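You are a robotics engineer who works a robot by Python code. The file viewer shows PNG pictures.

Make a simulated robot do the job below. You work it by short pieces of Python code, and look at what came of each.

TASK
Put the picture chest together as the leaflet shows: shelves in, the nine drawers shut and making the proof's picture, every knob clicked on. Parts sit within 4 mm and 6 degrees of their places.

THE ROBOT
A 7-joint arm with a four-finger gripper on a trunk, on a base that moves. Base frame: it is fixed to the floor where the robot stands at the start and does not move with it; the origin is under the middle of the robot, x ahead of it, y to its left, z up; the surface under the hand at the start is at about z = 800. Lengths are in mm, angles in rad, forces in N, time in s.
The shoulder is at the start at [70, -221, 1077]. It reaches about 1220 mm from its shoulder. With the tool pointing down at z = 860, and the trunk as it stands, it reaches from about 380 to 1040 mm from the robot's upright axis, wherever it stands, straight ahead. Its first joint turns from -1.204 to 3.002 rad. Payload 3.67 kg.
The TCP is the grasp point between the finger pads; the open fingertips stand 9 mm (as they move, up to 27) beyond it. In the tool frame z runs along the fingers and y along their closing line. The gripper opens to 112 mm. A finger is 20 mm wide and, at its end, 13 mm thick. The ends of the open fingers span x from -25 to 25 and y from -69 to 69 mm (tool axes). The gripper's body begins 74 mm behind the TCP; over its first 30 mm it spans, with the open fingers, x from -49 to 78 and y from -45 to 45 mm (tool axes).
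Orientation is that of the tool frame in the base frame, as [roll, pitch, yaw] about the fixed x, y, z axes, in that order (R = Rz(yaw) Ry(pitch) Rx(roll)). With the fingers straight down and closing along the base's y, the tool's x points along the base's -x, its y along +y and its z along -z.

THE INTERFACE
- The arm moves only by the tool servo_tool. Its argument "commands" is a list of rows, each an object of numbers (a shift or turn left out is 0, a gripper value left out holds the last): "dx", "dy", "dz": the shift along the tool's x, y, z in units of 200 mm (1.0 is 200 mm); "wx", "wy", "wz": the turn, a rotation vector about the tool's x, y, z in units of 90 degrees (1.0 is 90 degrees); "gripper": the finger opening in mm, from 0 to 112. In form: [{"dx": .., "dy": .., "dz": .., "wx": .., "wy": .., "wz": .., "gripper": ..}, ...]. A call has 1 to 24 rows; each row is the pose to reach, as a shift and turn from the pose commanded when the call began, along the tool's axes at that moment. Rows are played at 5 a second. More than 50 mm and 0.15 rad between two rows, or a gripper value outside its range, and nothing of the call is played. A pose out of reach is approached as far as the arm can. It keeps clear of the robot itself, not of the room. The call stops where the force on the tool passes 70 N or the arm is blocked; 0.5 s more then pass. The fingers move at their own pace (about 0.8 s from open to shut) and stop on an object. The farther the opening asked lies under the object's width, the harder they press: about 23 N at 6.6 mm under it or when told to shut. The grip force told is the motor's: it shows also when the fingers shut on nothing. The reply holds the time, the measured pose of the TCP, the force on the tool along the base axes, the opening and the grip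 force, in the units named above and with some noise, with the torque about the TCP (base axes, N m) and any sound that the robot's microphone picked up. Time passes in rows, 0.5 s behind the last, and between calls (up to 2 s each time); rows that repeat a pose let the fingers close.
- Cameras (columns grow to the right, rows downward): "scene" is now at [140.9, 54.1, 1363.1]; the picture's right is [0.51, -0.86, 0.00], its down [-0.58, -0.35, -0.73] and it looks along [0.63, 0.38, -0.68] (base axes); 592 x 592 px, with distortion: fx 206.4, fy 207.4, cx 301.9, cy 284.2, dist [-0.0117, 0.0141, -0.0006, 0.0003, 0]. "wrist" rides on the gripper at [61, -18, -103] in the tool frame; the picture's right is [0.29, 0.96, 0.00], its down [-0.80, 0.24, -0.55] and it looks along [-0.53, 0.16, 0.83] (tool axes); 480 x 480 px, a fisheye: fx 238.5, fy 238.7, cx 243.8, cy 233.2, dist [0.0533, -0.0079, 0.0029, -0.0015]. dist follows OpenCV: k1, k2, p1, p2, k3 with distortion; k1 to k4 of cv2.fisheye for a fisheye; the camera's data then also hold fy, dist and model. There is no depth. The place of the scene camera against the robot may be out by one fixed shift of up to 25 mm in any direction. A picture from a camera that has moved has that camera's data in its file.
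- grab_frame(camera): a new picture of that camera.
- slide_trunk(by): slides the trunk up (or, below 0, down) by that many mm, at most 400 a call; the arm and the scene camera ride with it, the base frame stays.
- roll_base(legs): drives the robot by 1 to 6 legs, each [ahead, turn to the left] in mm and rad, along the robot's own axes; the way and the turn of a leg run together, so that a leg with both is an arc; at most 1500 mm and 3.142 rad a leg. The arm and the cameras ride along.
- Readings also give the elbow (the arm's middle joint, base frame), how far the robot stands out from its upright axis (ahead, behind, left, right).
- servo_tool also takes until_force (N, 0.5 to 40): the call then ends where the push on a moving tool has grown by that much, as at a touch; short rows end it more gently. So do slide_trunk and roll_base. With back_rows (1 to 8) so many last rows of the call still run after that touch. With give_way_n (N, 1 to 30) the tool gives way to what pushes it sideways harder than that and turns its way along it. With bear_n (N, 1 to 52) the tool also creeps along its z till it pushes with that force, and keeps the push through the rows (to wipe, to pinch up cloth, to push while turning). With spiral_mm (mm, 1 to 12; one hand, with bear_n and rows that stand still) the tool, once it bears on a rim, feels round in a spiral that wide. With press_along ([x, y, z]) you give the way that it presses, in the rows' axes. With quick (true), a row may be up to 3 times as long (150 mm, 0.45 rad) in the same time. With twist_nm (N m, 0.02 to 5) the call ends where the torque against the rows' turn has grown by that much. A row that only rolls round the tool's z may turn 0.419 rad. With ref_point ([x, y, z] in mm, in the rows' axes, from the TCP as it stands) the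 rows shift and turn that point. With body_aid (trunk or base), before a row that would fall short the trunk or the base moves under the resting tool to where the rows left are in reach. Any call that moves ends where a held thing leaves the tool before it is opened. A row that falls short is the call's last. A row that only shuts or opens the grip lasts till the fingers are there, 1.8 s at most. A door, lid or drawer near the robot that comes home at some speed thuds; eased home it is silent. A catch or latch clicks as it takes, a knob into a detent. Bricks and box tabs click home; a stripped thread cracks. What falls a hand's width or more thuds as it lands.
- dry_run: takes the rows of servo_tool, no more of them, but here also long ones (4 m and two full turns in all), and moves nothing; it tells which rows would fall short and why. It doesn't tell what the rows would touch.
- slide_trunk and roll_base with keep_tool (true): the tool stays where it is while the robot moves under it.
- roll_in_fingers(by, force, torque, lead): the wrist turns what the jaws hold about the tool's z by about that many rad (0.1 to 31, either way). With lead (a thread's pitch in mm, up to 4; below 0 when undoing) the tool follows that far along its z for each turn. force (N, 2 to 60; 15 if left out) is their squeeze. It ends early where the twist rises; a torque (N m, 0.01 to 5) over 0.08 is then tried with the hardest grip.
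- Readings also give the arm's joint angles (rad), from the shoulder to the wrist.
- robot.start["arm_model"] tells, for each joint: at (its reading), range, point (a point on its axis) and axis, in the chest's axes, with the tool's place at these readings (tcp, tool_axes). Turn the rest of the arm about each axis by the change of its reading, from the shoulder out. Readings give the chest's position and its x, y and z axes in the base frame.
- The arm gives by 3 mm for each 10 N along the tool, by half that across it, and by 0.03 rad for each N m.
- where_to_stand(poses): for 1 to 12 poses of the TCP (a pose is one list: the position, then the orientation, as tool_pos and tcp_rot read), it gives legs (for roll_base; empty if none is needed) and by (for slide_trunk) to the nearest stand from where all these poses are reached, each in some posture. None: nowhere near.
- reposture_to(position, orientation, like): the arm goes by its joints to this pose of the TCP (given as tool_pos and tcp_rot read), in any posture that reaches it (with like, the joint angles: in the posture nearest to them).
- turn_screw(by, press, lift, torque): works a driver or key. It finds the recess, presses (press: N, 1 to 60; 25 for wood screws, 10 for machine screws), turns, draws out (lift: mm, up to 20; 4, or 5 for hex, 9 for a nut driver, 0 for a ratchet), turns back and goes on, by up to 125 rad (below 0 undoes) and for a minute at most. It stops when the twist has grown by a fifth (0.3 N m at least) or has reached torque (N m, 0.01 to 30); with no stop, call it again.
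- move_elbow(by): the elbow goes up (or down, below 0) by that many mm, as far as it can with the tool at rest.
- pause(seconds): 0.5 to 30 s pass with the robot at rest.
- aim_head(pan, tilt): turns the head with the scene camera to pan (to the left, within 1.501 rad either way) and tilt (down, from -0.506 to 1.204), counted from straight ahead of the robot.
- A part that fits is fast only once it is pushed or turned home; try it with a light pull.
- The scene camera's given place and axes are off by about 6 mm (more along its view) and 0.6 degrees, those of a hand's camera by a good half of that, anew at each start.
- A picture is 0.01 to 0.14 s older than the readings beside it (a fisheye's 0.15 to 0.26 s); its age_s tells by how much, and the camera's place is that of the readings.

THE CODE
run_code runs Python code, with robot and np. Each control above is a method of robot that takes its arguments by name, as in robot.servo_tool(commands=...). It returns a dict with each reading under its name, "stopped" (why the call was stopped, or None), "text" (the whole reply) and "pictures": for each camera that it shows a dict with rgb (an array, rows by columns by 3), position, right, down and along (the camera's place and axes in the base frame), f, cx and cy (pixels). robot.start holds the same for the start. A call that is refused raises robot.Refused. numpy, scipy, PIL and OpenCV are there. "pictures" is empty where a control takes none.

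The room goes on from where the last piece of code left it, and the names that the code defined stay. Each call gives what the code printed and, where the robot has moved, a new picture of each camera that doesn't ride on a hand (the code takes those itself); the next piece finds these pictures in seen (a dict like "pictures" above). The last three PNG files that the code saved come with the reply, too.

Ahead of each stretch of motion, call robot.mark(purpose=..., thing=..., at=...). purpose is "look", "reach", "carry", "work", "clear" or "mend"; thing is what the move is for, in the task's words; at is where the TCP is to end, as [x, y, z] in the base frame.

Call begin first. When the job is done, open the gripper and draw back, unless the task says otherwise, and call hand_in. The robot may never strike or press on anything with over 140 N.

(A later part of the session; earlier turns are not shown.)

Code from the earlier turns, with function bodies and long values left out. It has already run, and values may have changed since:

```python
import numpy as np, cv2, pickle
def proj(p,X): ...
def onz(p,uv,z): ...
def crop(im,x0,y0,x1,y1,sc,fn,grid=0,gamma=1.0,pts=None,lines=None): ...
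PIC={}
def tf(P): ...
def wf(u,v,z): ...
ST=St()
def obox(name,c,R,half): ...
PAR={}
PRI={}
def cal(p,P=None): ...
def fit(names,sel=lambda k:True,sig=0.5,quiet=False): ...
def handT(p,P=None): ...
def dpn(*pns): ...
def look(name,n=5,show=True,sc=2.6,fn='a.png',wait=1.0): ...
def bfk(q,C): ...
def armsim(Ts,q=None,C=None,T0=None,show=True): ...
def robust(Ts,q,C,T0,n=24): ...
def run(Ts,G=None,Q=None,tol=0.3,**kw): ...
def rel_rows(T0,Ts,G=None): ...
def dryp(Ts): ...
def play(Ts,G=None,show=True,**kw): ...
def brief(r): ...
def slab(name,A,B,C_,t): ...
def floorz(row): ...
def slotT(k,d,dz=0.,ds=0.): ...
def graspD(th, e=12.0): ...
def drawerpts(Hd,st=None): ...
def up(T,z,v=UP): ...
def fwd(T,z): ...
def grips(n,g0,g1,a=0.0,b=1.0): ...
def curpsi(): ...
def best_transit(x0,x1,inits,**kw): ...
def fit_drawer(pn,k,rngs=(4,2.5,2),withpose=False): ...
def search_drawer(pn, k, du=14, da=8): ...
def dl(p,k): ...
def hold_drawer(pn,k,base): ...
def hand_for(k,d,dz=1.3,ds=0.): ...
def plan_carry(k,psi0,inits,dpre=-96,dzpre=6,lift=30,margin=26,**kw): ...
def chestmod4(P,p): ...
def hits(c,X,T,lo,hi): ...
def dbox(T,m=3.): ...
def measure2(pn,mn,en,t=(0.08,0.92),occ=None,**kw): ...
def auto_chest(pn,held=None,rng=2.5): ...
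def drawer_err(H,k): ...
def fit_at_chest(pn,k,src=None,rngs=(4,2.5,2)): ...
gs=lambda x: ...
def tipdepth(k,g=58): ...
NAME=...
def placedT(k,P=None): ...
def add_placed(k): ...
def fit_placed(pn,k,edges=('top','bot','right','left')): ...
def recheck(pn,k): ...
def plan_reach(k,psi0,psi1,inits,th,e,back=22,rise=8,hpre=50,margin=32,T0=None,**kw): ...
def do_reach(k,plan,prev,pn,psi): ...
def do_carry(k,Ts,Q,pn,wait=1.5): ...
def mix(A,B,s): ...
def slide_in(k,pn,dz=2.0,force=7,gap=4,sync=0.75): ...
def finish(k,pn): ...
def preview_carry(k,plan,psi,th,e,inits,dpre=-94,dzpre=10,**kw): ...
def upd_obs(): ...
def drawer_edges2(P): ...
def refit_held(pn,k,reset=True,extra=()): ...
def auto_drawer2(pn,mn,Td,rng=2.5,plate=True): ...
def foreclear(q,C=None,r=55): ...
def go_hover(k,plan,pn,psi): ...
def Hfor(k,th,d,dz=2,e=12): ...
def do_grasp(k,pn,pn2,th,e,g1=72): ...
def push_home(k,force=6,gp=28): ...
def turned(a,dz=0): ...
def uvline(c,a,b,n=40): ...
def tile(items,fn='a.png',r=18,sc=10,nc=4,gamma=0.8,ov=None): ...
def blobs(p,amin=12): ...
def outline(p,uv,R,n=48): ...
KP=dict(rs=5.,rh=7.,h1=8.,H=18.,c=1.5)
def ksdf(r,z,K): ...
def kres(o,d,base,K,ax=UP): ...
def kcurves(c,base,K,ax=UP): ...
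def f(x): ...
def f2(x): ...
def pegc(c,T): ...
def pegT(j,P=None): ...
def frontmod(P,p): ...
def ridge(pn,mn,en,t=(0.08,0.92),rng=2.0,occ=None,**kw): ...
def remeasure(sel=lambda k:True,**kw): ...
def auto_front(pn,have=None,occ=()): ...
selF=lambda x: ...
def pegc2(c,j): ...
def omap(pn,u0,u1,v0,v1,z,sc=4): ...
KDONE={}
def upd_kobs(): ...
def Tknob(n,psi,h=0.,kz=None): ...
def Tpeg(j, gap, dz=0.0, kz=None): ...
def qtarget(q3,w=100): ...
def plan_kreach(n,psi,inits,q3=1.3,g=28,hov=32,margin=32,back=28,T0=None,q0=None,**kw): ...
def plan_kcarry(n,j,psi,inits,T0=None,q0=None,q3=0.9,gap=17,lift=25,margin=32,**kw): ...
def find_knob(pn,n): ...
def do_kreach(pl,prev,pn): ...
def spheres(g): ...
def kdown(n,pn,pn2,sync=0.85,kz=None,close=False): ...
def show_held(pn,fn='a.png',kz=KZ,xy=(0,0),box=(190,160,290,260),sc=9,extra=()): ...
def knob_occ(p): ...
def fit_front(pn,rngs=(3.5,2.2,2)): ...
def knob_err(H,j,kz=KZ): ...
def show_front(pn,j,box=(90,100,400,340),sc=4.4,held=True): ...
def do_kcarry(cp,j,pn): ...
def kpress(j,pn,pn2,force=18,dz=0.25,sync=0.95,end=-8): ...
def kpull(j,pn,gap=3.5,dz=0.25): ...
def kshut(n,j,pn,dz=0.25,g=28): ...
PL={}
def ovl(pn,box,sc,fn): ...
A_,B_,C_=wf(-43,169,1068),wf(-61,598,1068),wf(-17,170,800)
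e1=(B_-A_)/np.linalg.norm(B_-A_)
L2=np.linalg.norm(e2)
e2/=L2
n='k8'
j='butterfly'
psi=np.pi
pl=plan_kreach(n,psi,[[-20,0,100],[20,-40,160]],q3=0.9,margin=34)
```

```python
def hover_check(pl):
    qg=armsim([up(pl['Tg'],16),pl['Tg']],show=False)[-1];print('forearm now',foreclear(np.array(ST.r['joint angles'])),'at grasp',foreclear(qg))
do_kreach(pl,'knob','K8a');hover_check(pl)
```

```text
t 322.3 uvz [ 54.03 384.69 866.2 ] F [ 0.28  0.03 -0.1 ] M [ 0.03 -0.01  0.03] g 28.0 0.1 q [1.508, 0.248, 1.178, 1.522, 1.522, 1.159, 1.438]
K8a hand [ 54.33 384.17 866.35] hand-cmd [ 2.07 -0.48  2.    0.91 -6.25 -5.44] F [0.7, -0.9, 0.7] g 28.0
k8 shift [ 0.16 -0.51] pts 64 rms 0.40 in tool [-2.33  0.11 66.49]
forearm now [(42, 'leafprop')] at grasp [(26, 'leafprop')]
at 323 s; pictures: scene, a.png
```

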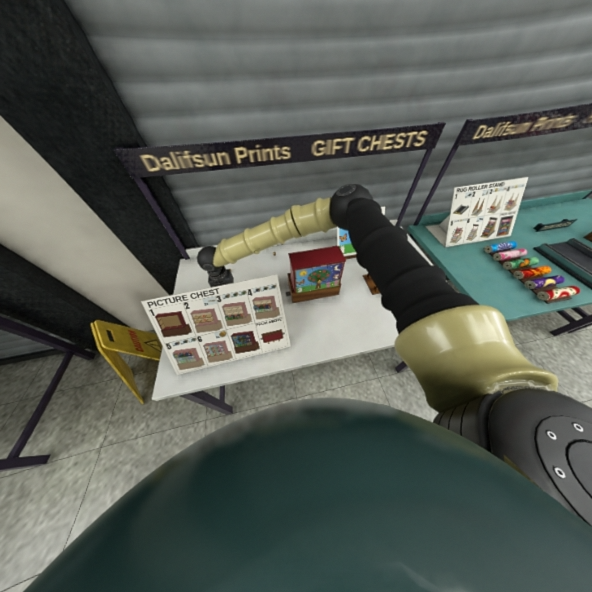

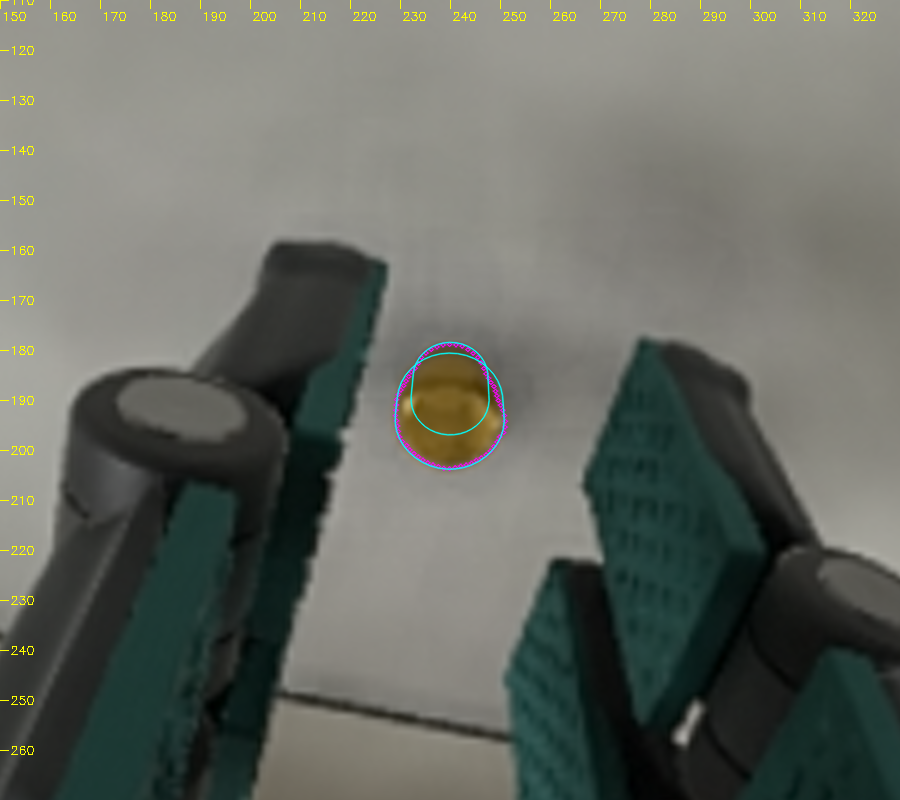

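```python
def kpick_carry(n,j,N,inits,q3=0.75,kz=None,**kw):
    r=kdown(n,N+'a',N+'c',close=True,kz=kz);show_held(N+'c','b.png',sc=5)
    if not(9.5<ST.r['grip_width']<12):print('grip off');return False
    cp=plan_kcarry(n,j,ST.psi,inits,q3=q3,margin=34,**kw);ST.cp=cp
    if cp['ok']:return do_kcarry(cp,j,N+'d')
kpick_carry(n,j,'K8',[[-60,0,100],[-20,-40,150]])
```

```text
t 324.8 uvz [ 53.66 384.86 831.3 ] F [-0.55 -0.19 -1.  ] M [-0.02  0.01  0.01] g 10.4 22.7 q [1.47, 0.237, 1.159, 1.491, 1.504, 1.127, 1.419]
K8c hand [ 53.41 384.62 831.9 ] hand-cmd [ 0.99  0.49 -0.44  5.65  3.73  3.85] F [0.0, -0.3, -0.3] g 10.4
 cost 6946
22 []
 sim margins [1.21 0.64 1.39 0.05 1.35 0.12 0.91] end [ 1.28  0.83  0.87  2.3  -0.69  1.85  2.06] elbow [-166. -333. 1197.] forearm (26, 'leafprop') maxdq 0.20 smin 0.61 q2max 0.93
 robust (np.float64(0.02), array([1.18, 0.62, 1.38, 0.  , 1.34, 0.08, 0.89]))
  every row is in reach
 path [[61.0, 364.0, 907.0], [80.0, 294.0, 1008.0], [78.0, 220.0, 1079.0], [49.0, 161.0, 1119.0], [-13.0, 115.0, 1114.0], [-78.0, 83.0, 1019.0], [-60.0, 71.0, 956.0]]
t 330.2 uvz [-52.96  72.69 956.2 ] F [-0.22  0.83  0.1 ] M [-0.02 -0.04 -0.03] g 10.4 22.8 q [1.264, 0.834, 0.894, 2.299, -0.695, 1.838, 2.049]
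K8d hand [-54.51  71.96 956.19] hand-cmd [0.16 0.61 0.14 1.47 2.09 0.78] F [0.3, 0.4, 0.7] g 10.4
K8drx=2.01(0.93) K8dry=0.02(0.98) K8drz=-0.49(0.75) K8dtx=-0.19(0.11) K8dty=0.60(0.08) K8dtz=0.74(0.14) | rms 0.14
    ('K8d', 'front', 'gv11') 21 mean -1.14 sd 0.10
  fitted hand - cmd [ 0.91  0.01 -0.05  0.98  2.06  2.78] {'right': np.float64(-0.09), 'up': np.float64(0.68), 'gap': np.float64(16.09), 'tilt': [-2.8, -2.1]}
at 332 s; pictures: scene, b.png, a.png
```

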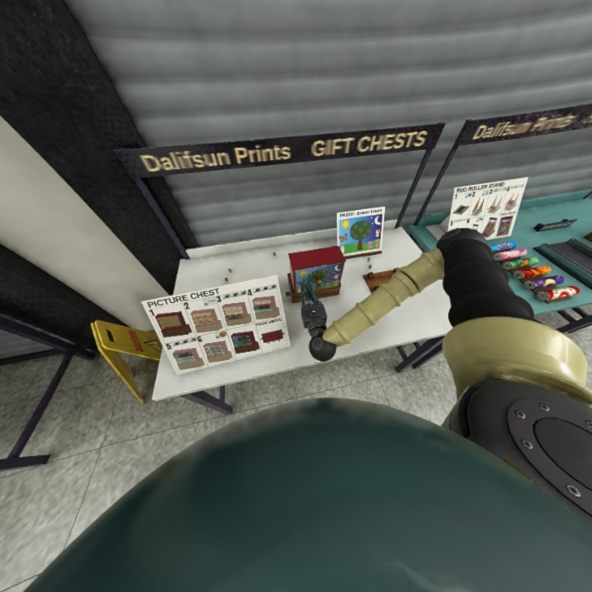

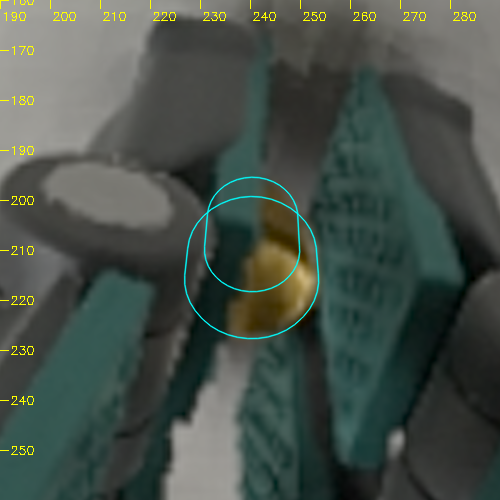

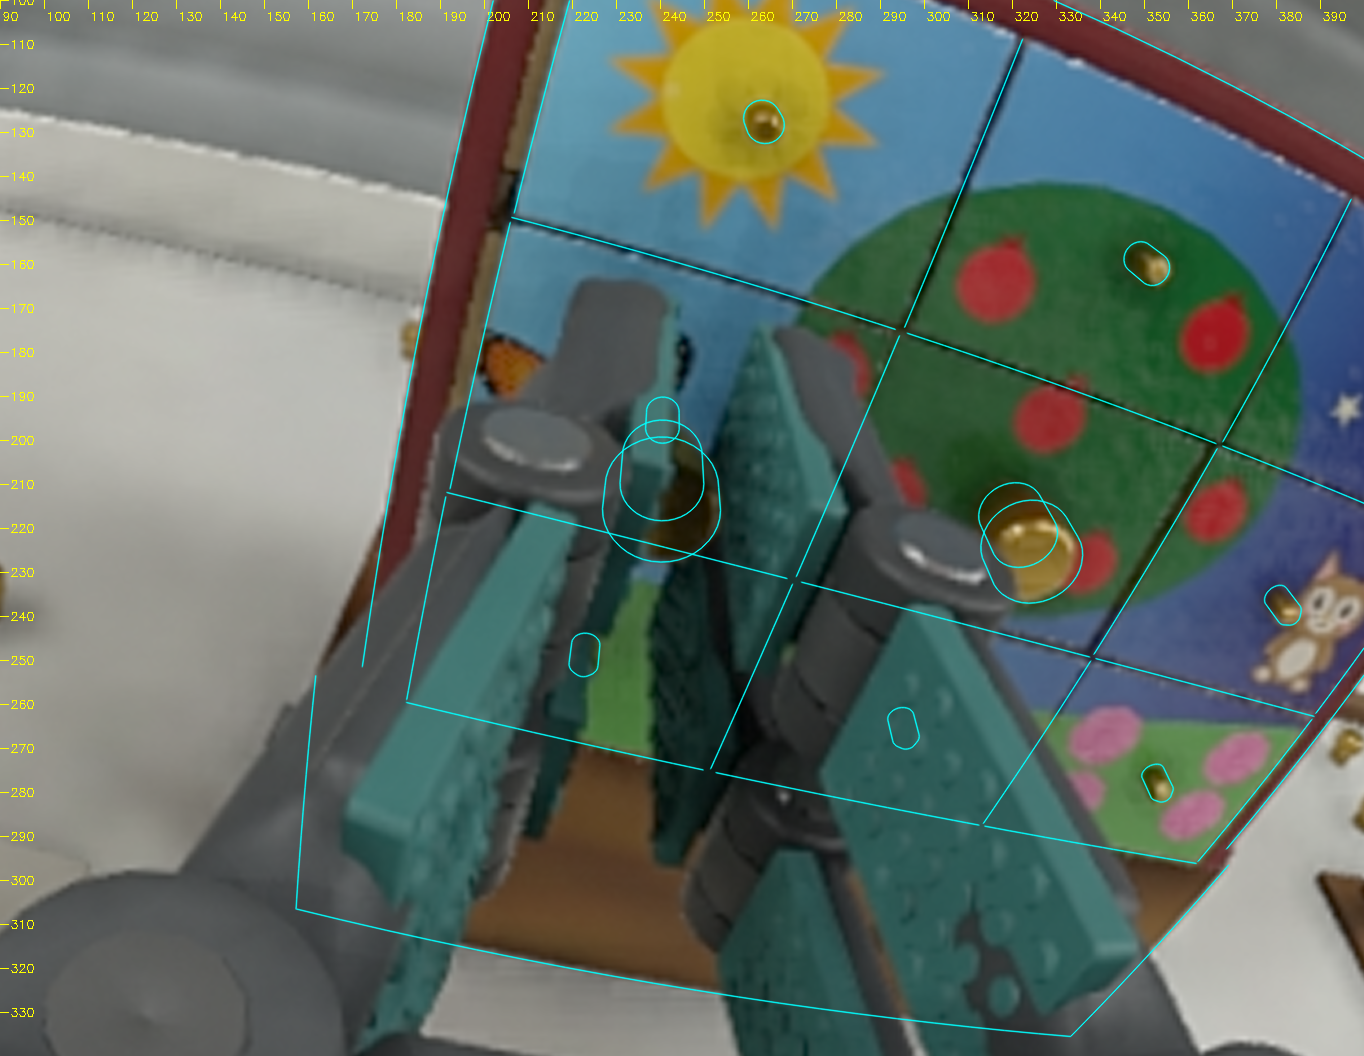

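```python
PAR['mid_s']=0.6
def kfit(j,N):
    r=kpress(j,N+'d',N+'e')
    if 'snap' not in r['text']:print('NO SNAP');show_front(N+'e',j);return False
    r=kpull(j,N+'f');tile([(pn,(250,205)) for pn in(N+'e',N+'f')],'a.png',r=70,sc=4.5,nc=2,gamma=0.6);return True
kfit(j,'K8')
```

```text
t 333.6 uvz [-38.07  70.78 955.8 ] F [-15.26  -2.32  -0.4 ] M [-0.06  0.   -0.02] g 10.4 22.6 q [1.278, 0.838, 0.901, 2.271, -0.675, 1.803, 2.063]
    heard : snap
K8e hand [-38.25  70.36 955.57] hand-cmd [-6.98 -1.18  0.07  0.71  3.02  2.07] F [-11.2, -10.5, 1.3] g 10.4
K8erx=1.46(0.86) K8ery=0.61(0.81) K8erz=0.24(0.72) K8etx=-0.51(0.09) K8ety=-0.12(0.07) K8etz=0.77(0.12) | rms 0.16
    ('K8e', 'front', 'l1') 17 mean 1.03 sd 0.23
    ('K8e', 'front', 'gv11') 24 mean -0.70 sd 0.11
    ('K8e', 'chest', 'outR') 23 mean 0.46 sd 0.52
   {'right': np.float64(0.88), 'up': np.float64(-0.27), 'gap': np.float64(-0.18), 'tilt': [-3.5, -2.4]}
t 334.9 uvz [-40.14  70.16 955.3 ] F [ 0.57 -0.73  0.7 ] M [-0.02 -0.02 -0.07] g 10.4 22.6 q [1.272, 0.836, 0.901, 2.278, -0.681, 1.815, 2.059]
K8f hand [-40.55  70.1  955.38] hand-cmd [ 0.62 -1.37 -0.12  1.66  1.29 -0.22] F [1.6, 0.5, 0.8] g 10.4
at 335 s; pictures: scene, a.png
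```

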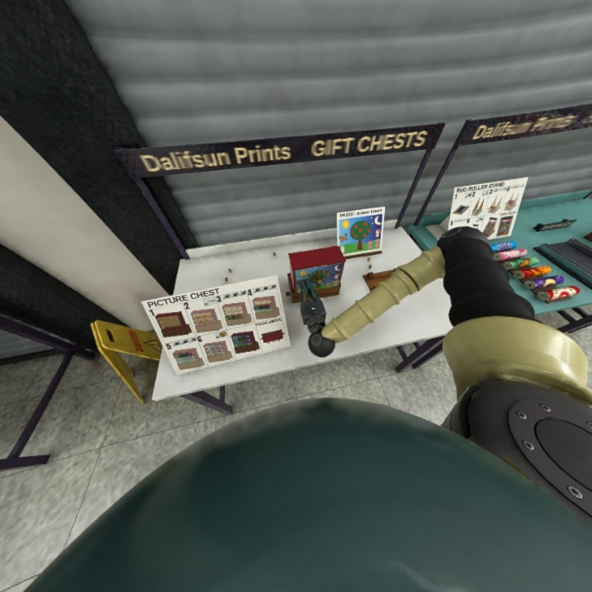

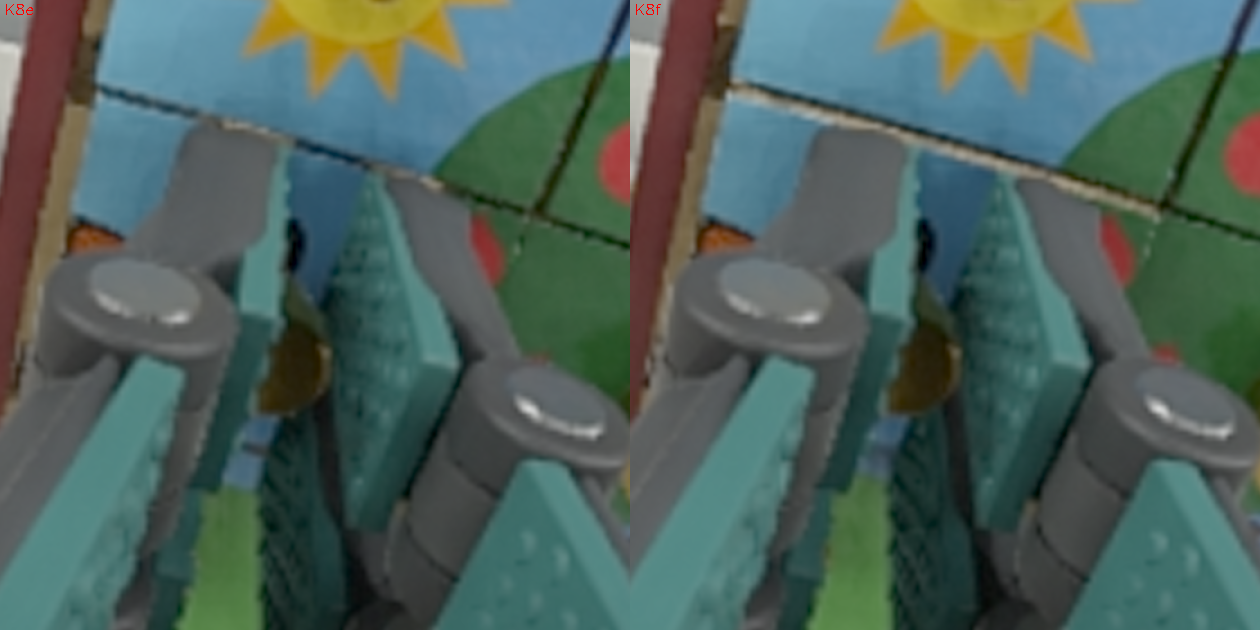

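```python
def kshut(n,j,pn,dz=0.25,g=28):
    robot.mark(purpose='work',thing=NAME[j],at=Tpeg(j,-1)[:3,3].tolist())
    r=play([Tpeg(j,0.5,dz),Tpeg(j,-2.6,dz)])
    robot.mark(purpose='clear',thing='knob',at=Tpeg(j,-1)[:3,3].tolist())
    r=play([ST.cmd.copy()],[g],show=False);KDONE[n]=j;p=look(pn,wait=0.5,show=False);fit_front(pn)
    PRI[j+'_s']=(0,0.8);fit(dpn(pn)+[j+'_s'],lambda x:x[0]==pn)
    ST.cmd=mix(ST.cmd,handT(p),0.9);T=pegT(j);c=cal(p);uv=proj(c,(T@[0,0,9,1])[:3])
    tile([(pn,uv)],'b.png',r=75,sc=4.5,nc=1,gamma=0.6,ov=lambda i,pn:[(L,(0,255,255)) for L in kcurves(c,T[:3,3],KP,T[:3,2])])
kshut(n,j,'K8g')
n='k7';j='rabbit';psi=np.pi
pl=plan_kreach(n,psi,[[-20,0,100],[20,-40,160]],q3=0.9,margin=34)
plan_kcarry(n,j,psi,[[-60,0,100],[-20,-40,150]],T0=pl['Tg'],q0=pl['qg'],q3=0.75,margin=34);
```

```text
t 336.1 uvz [-36.27  71.24 955.8 ] F [-5.86 -1.13  1.4 ] M [-0.   -0.06  0.  ] g 10.4 22.7 q [1.276, 0.836, 0.902, 2.272, -0.677, 1.806, 2.061]
K8g hand [-36.86  71.36 955.44] hand-cmd [-1.79 -0.16 -0.06  1.78  2.02  1.6 ] F [-0.5, -0.1, -0.3] g 28.1
K8grx=2.12(0.88) K8gry=-0.15(0.83) K8grz=-0.25(0.79) K8gtx=-0.87(0.09) K8gty=0.43(0.07) K8gtz=-0.12(0.13) | rms 0.14
    ('K8g', 'chest', 'outR') 24 mean 0.39 sd 0.46
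K8grx=2.12(0.88) K8gry=-0.15(0.83) K8grz=-0.25(0.79) K8gtx=-0.87(0.09) K8gty=0.43(0.07) K8gtz=-0.12(0.13) butterfly_s=-0.00(0.80) | rms 0.14
 cost 6210
19 []
 sim margins [1.22 0.88 1.41 0.05 1.36 0.14 0.96] end [1.54 0.48 1.13 1.65 1.5  1.12 1.33] elbow [ -62. -164. 1297.] forearm (51, 'leafprop') maxdq 0.21 smin 0.62 q2max 0.94
 robust (np.float64(0.02), array([1.18, 0.85, 1.36, 0.01, 1.31, 0.12, 0.94]))
  every row is in reach
 at grasp [] [(27, 'chest')] [1.5  0.46 1.11 1.62 1.48 1.09 1.33]
 path [[-66.0, 80.0, 1056.0], [14.0, 114.0, 1118.0], [62.0, 150.0, 1106.0], [80.0, 190.0, 1058.0], [81.0, 224.0, 981.0], [76.0, 245.0, 877.0]]
 cost 6675
22 []
 sim margins [1.22 0.86 1.43 0.05 1.38 0.13 0.91] end [ 1.2   0.8   0.88  2.21 -0.73  1.84  2.1 ] elbow [-170. -323. 1166.] forearm (27, 'chest') maxdq 0.22 smin 0.61 q2max 0.95
 robust (np.float64(0.02), array([1.19, 0.84, 1.42, 0.01, 1.36, 0.09, 0.89]))
  
 path [[80.0, 236.0, 913.0], [85.0, 203.0, 1016.0], [78.0, 164.0, 1082.0], [43.0, 128.0, 1116.0], [-43.0, 104.0, 1088.0], [-84.0, 82.0, 974.0], [-60.0, 72.0, 909.0]]
at 338 s; pictures: scene, b.png
```

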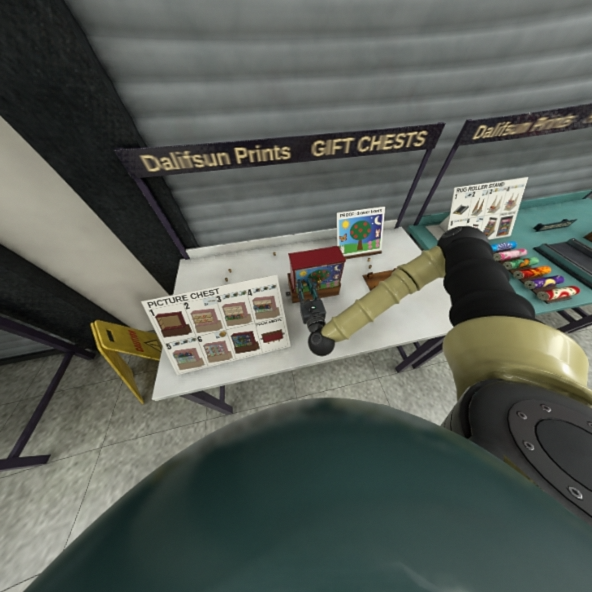

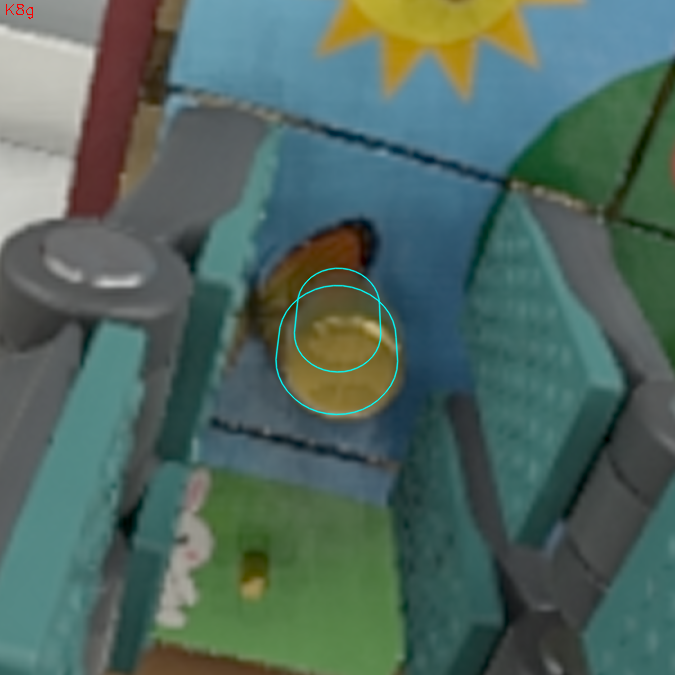

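```python
PAR['butterfly_s']=-0.6
do_kreach(pl,'knob','K7a');hover_check(pl)
```

```text
t 342.7 uvz [ 79.63 247.21 866.1 ] F [0.94 0.52 0.1 ] M [0.03 0.02 0.02] g 28.1 0.2 q [1.541, 0.482, 1.15, 1.649, 1.503, 1.14, 1.326]
K7a hand [ 79.35 246.74 865.85] hand-cmd [ 3.3   1.01  1.5  -0.22 -1.7  -2.93] F [-0.6, 0.1, -0.6] g 28.1
k7 shift [-0.9   0.05] pts 58 rms 0.30 in tool [-4.31  0.96 66.  ]
forearm now [(52, 'chest')] at grasp [(25, 'chest')]
at 344 s; pictures: scene, a.png
```

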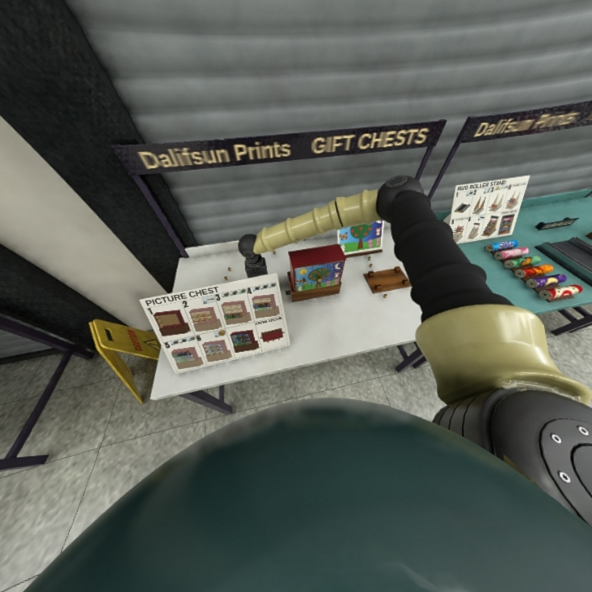

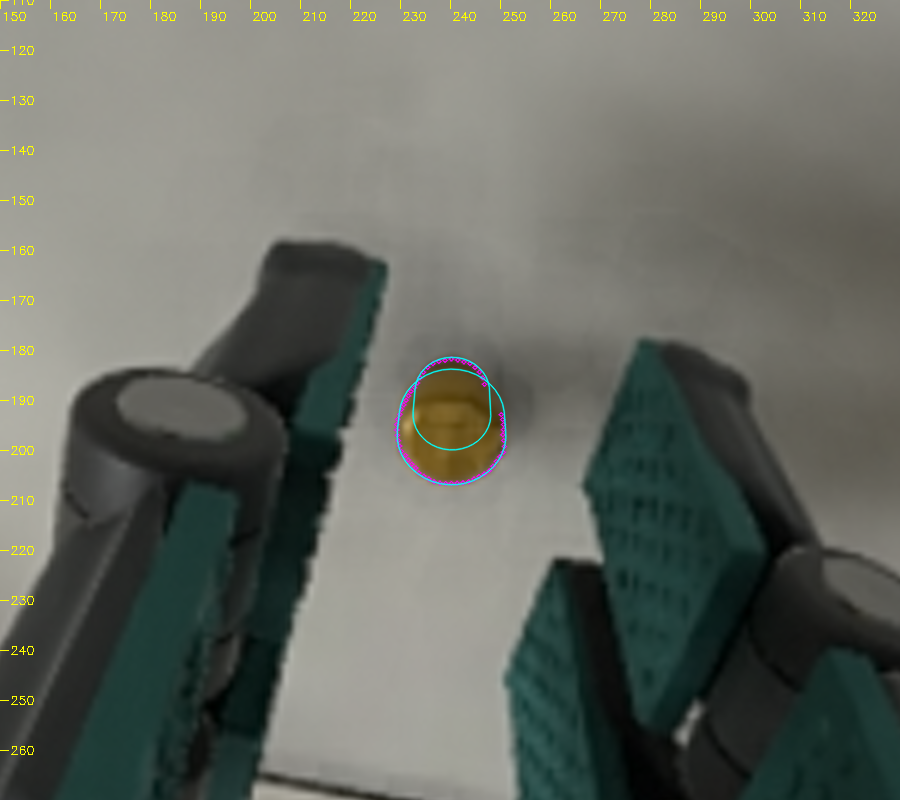

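```python
kdown.__defaults__=(0.92,None,False)
kpick_carry(n,j,'K7',[[-60,0,100],[-20,-40,150]])
```

```text
t 345.5 uvz [ 75.4  245.38 831.1 ] F [-1.18  0.45  0.5 ] M [-0.01 -0.01  0.04] g 10.4 22.7 q [1.508, 0.473, 1.127, 1.634, 1.475, 1.105, 1.333]
K7c hand [ 75.45 244.63 831.76] hand-cmd [ 0.3  -1.14 -0.58 -0.41 -0.57 -2.33] F [-0.5, 0.0, 0.6] g 10.4
 cost 6902
22 []
 sim margins [1.21 0.87 1.42 0.05 1.38 0.13 0.92] end [ 1.21  0.81  0.89  2.23 -0.73  1.84  2.08] elbow [-172. -327. 1161.] forearm (26, 'chest') maxdq 0.22 smin 0.62 q2max 0.95
 robust (np.float64(0.02), array([1.19, 0.85, 1.41, 0.01, 1.36, 0.09, 0.9 ]))
  every row is in reach
 path [[79.0, 236.0, 914.0], [86.0, 202.0, 1018.0], [79.0, 163.0, 1084.0], [44.0, 128.0, 1118.0], [-41.0, 105.0, 1091.0], [-84.0, 83.0, 976.0], [-60.0, 72.0, 909.0]]
t 350.7 uvz [-54.57  70.26 908.7 ] F [ 0.09 -0.99 -0.3 ] M [ 0.03 -0.03  0.03] g 10.4 22.7 q [1.152, 0.838, 0.955, 2.229, -0.759, 1.806, 2.051]
K7d hand [-54.92  70.05 908.52] hand-cmd [-0.25 -1.73 -0.73  3.62  0.71 -0.64] F [0.0, 0.2, 0.7] g 10.4
K7drx=1.07(0.91) K7dry=-0.26(0.94) K7drz=0.54(0.62) K7dtx=-0.68(0.08) K7dty=0.07(0.07) K7dtz=-0.25(0.13) | rms 0.11
    ('K7d', 'chest', 'outL') 29 mean -0.25 sd 0.57
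  fitted hand - cmd [-0.5  -1.8  -1.41  4.16  0.97  0.44] {'right': np.float64(1.78), 'up': np.float64(-0.64), 'gap': np.float64(17.51), 'tilt': [-0.4, -0.9]}
at 352 s; pictures: scene, b.png, a.png
```

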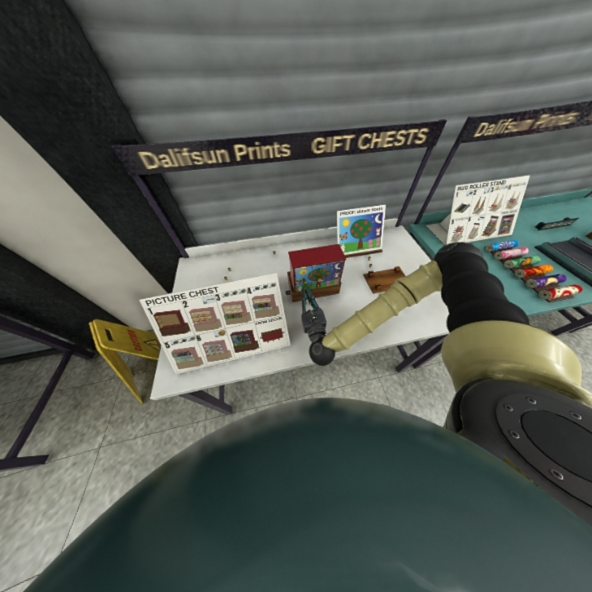

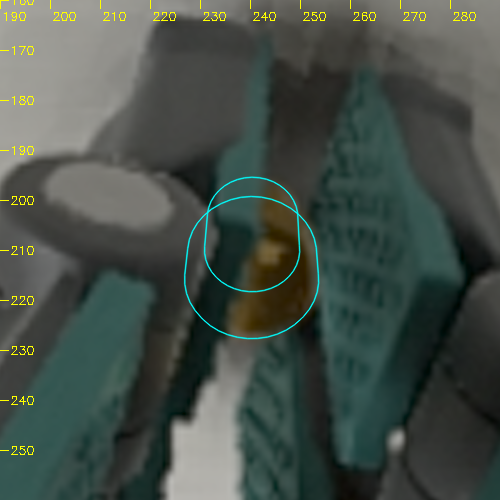

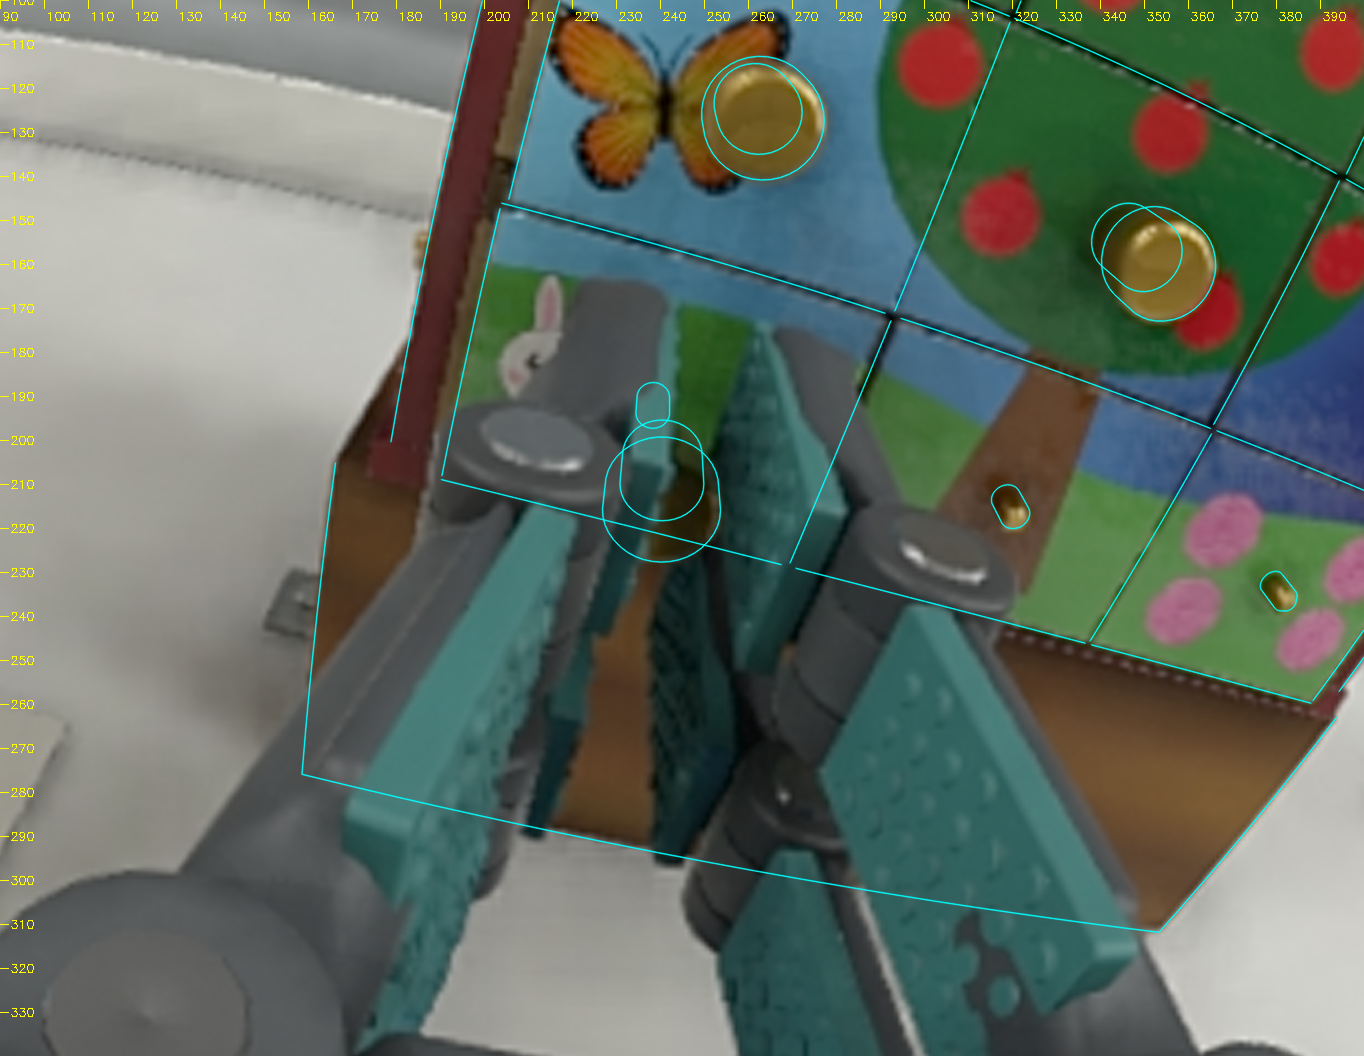

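```python
kpress.__defaults__=(18,0.35,0.85,-8)
kfit(j,'K7')
```

```text
t 354.2 uvz [-37.57  72.96 909.  ] F [-16.15  -1.2   -2.6 ] M [ 0.04  0.08 -0.04] g 10.4 22.9 q [1.169, 0.836, 0.967, 2.208, -0.728, 1.775, 2.053]
    heard : snap
K7e hand [-38.1   72.44 909.18] hand-cmd [-6.83  0.48  0.38 -5.22  5.83 -1.89] F [-10.5, -11.3, -2.2] g 10.4
K7erx=1.66(0.86) K7ery=0.67(0.91) K7erz=0.96(0.61) K7etx=-0.04(0.07) K7ety=0.77(0.06) K7etz=0.12(0.12) | rms 0.14
    ('K7e', 'front', 'gh00') 8 mean -0.17 sd 0.74
    ('K7e', 'front', 'gh12') 28 mean 0.22 sd 0.62
   {'right': np.float64(0.25), 'up': np.float64(0.52), 'gap': np.float64(0.31), 'tilt': [0.2, -5.2]}
t 355.6 uvz [-40.    72.37 909.5 ] F [ 1.33 -0.58 -1.3 ] M [ 0.01  0.06 -0.07] g 10.4 23.4 q [1.166, 0.836, 0.963, 2.211, -0.733, 1.784, 2.051]
K7f hand [-40.58  72.23 910.11] hand-cmd [ 0.59  0.35  1.41 -3.65  4.54 -4.77] F [1.4, -1.0, -1.3] g 10.4
at 356 s; pictures: scene, a.png
```

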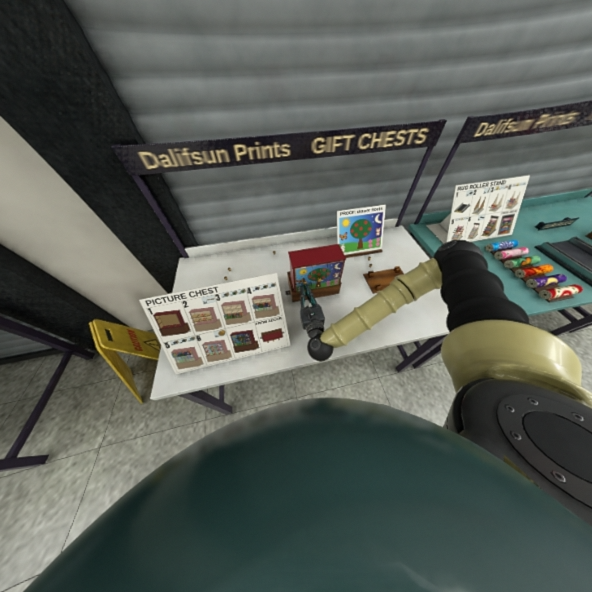

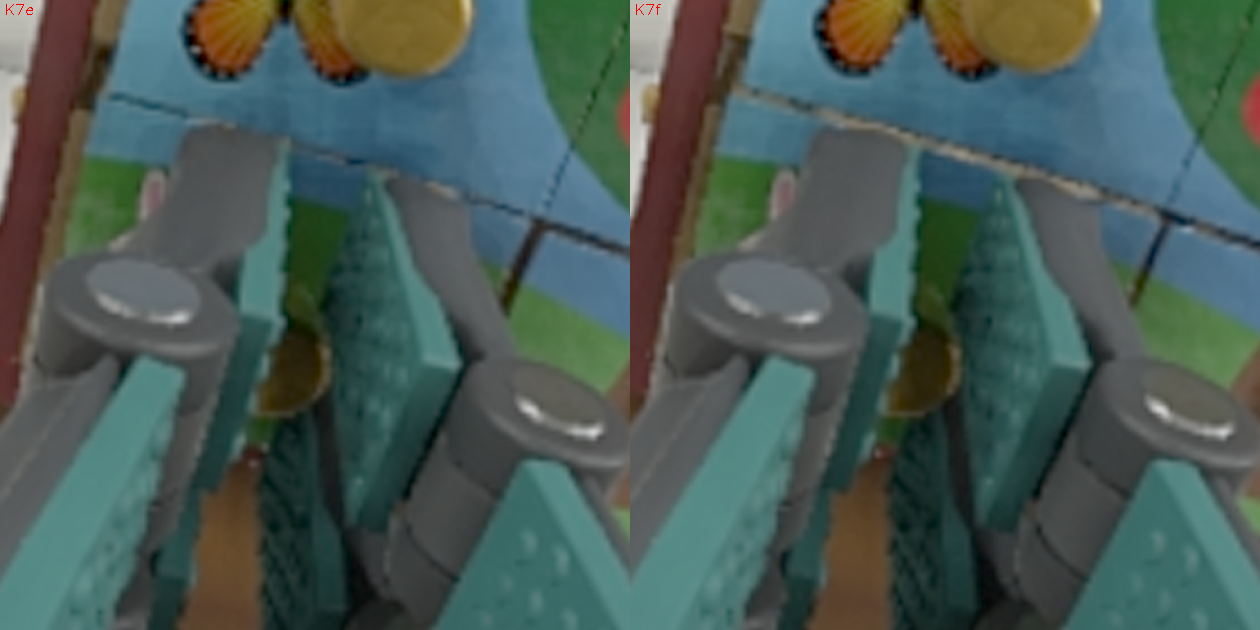

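```python
def kshut(n,j,pn,dz=0.1,g=28):
    robot.mark(purpose='work',thing=NAME[j],at=Tpeg(j,-1)[:3,3].tolist())
    r=play([Tpeg(j,0.5,dz),Tpeg(j,-2.6,dz)])
    robot.mark(purpose='clear',thing='knob',at=Tpeg(j,-1)[:3,3].tolist())
    r=play([ST.cmd.copy()],[g],show=False);KDONE[n]=j;p=look(pn,wait=0.5,show=False);fit_front(pn)
    T=pegT(j);c=cal(p);uv=proj(c,(T@[0,0,9,1])[:3])
    tile([(pn,uv)],'b.png',r=75,sc=4.5,nc=1,gamma=0.6,ov=lambda i,pn:[(L,(0,255,255)) for L in kcurves(c,T[:3,3],KP,T[:3,2])])
kshut(n,j,'K7g',dz=-0.4)
n='k4';j='sun';psi=np.pi
pl=plan_kreach(n,psi,[[-20,0,100],[20,-40,160]],q3=1.0,margin=34)
plan_kcarry(n,j,psi,[[-60,0,100],[-20,-40,150]],T0=pl['Tg'],q0=pl['qg'],q3=0.95,margin=34);
```

```text
t 356.6 uvz [-36.96  71.81 909.  ] F [-6.58 -2.48 -0.1 ] M [ 0.04 -0.02 -0.07] g 10.4 23.0 q [1.168, 0.833, 0.965, 2.204, -0.731, 1.78, 2.054]
K7g hand [-37.56  71.76 908.36] hand-cmd [-2.49 -0.18  0.31 -3.65  0.83 -3.72] F [0.6, 0.0, -0.2] g 28.4
K7grx=1.90(0.85) K7gry=0.02(0.88) K7grz=0.23(0.63) K7gtx=-0.45(0.07) K7gty=-0.86(0.07) K7gtz=-0.13(0.12) | rms 0.13
 cost 8768
20 []
 sim margins [1.29 0.5  1.26 0.05 1.27 0.15 0.96] end [1.43 0.1  1.3  1.02 1.59 1.26 1.07] elbow [ -50.   31. 1234.] forearm (77, 'table') maxdq 0.22 smin 0.54 q2max 0.95
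 robust (np.float64(0.04), array([1.25, 0.47, 1.23, 0.03, 1.24, 0.13, 0.94]))
  every row is in reach
 at grasp [(23.2, 'tips', 'k5', 0)] [(61, 'leafprop')] [1.39 0.08 1.29 0.98 1.58 1.23 1.05]
 path [[-79.0, 82.0, 1016.0], [-9.0, 107.0, 1116.0], [77.0, 155.0, 1123.0], [129.0, 229.0, 1075.0], [166.0, 318.0, 1000.0], [196.0, 400.0, 904.0]]
 cost 6816
21 [(17.5, 'tips', 'chest', 14), (18.0, 'tips', 'pf_sun', 14)]
 sim margins [1.27 0.49 1.27 0.04 1.28 0.12 0.99] end [ 1.37  0.85  0.87  2.39 -0.63  1.86  2.02] elbow [-164. -343. 1224.] forearm (61, 'leafprop') maxdq 0.18 smin 0.51 q2max 0.88
 robust (np.float64(0.03), array([1.24, 0.45, 1.26, 0.01, 1.27, 0.07, 0.97]))
  
 path [[194.0, 390.0, 907.0], [171.0, 314.0, 1003.0], [138.0, 241.0, 1081.0], [89.0, 176.0, 1140.0], [-0.0, 114.0, 1125.0], [-66.0, 77.0, 1024.0], [-55.0, 71.0, 1003.0]]
at 359 s; pictures: scene, b.png
```

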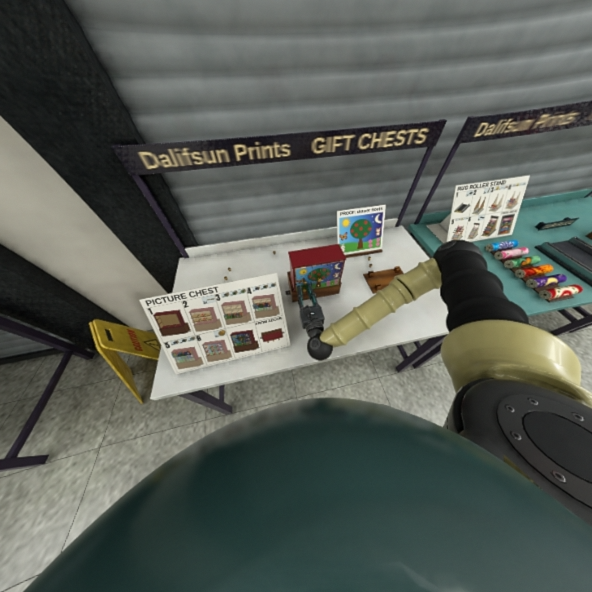

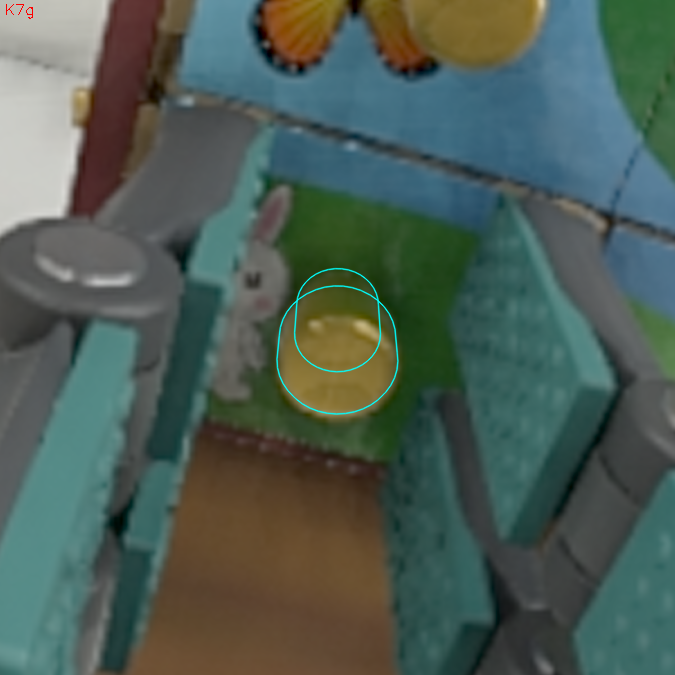

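```python
do_kreach(pl,'knob','K4a');hover_check(pl)
```

```text
t 363.8 uvz [201.37 414.86 862.9 ] F [ 0.14  0.01 -0.2 ] M [-0.    0.01 -0.01] g 28.4 0.0 q [1.414, 0.099, 1.328, 1.009, 1.571, 1.276, 1.063]
K4a hand [201.77 414.85 862.85] hand-cmd [ 1.1  -0.08 -1.5  -4.78 -1.77  1.01] F [0.9, 0.3, 0.3] g 28.4
k4 shift [-0.07 -0.11] pts 64 rms 0.43 in tool [-1.28 -0.27 63.  ]
forearm now [(78, 'leafprop')] at grasp [(58, 'leafprop')]
at 365 s; pictures: scene, a.png
```

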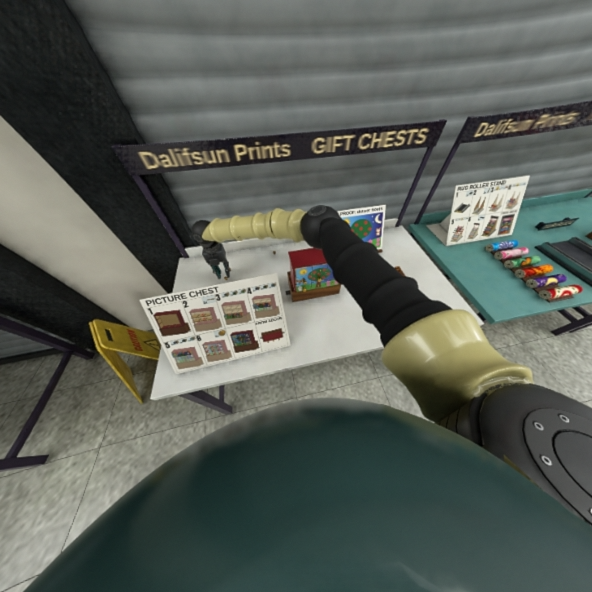

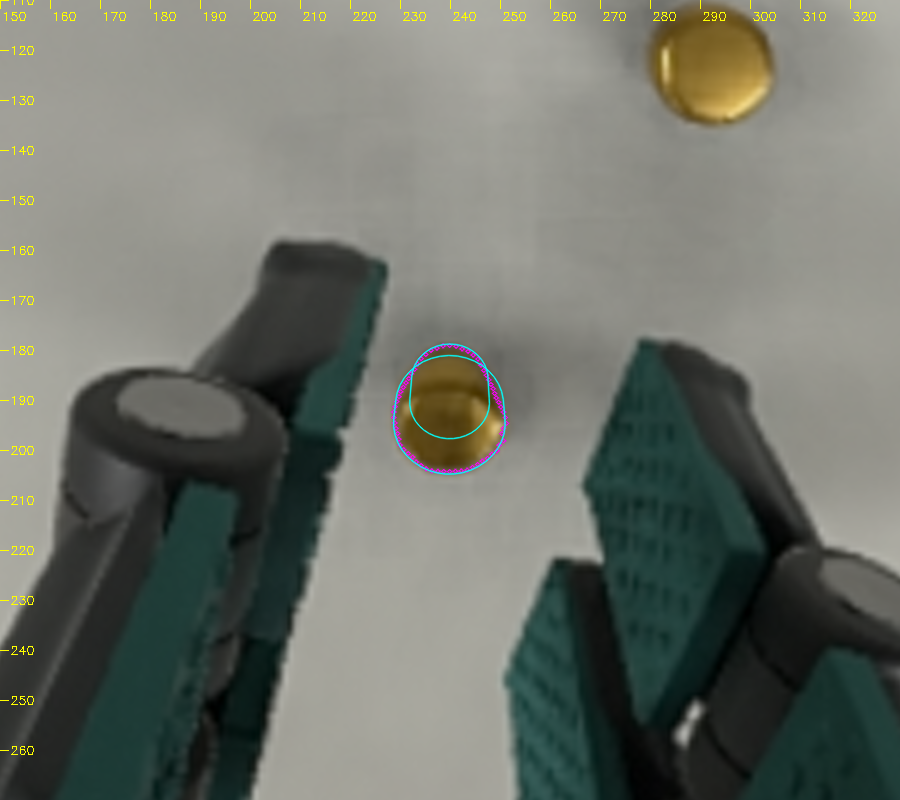

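```python
kdown.__defaults__=(0.8,None,False)
kpick_carry(n,j,'K4',[[-60,0,100],[-100,0,120]],q3=0.95,K=9)
```

```text
t 366.3 uvz [201.87 416.25 832.6 ] F [0.75 0.29 0.2 ] M [ 0.01  0.01 -0.01] g 10.5 22.9 q [1.379, 0.087, 1.318, 0.977, 1.559, 1.239, 1.049]
K4c hand [201.94 415.8  832.91] hand-cmd [ 1.35  0.98  0.57  2.72 -1.57  0.48] F [0.1, -0.5, -0.6] g 10.5
 cost 6274
20 []
 sim margins [1.3  0.49 1.25 0.05 1.3  0.13 1.  ] end [ 1.35  0.87  0.9   2.39 -0.65  1.85  2.  ] elbow [-170. -348. 1218.] forearm (59, 'leafprop') maxdq 0.20 smin 0.52 q2max 0.89
 robust (np.float64(0.03), array([1.28, 0.46, 1.24, 0.02, 1.29, 0.08, 0.98]))
  every row is in reach
 path [[188.0, 383.0, 906.0], [153.0, 301.0, 1001.0], [110.0, 225.0, 1078.0], [53.0, 157.0, 1132.0], [-30.0, 102.0, 1102.0], [-69.0, 71.0, 1004.0]]
t 371.4 uvz [ -55.44   71.88 1004.1 ] F [ 0.02  0.5  -0.8 ] M [-0.02  0.03  0.01] g 10.5 23.3 q [1.335, 0.873, 0.92, 2.396, -0.646, 1.843, 1.983]
K4d hand [ -55.83   72.06 1003.79] hand-cmd [-1.16  0.94  1.09 -1.49  2.08 -3.9 ] F [-0.1, -0.3, -0.4] g 10.5
K4drx=1.43(0.98) K4dry=0.15(1.01) K4drz=0.75(0.92) K4dtx=-1.01(0.17) K4dty=0.46(0.09) K4dtz=0.89(0.16) | rms 0.12
  fitted hand - cmd [-0.27  0.47  0.08 -0.74  1.94 -2.48] {'right': np.float64(-0.4), 'up': np.float64(0.82), 'gap': np.float64(17.26), 'tilt': [2.5, -1.9]}
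at 373 s; pictures: scene, b.png, a.png
```

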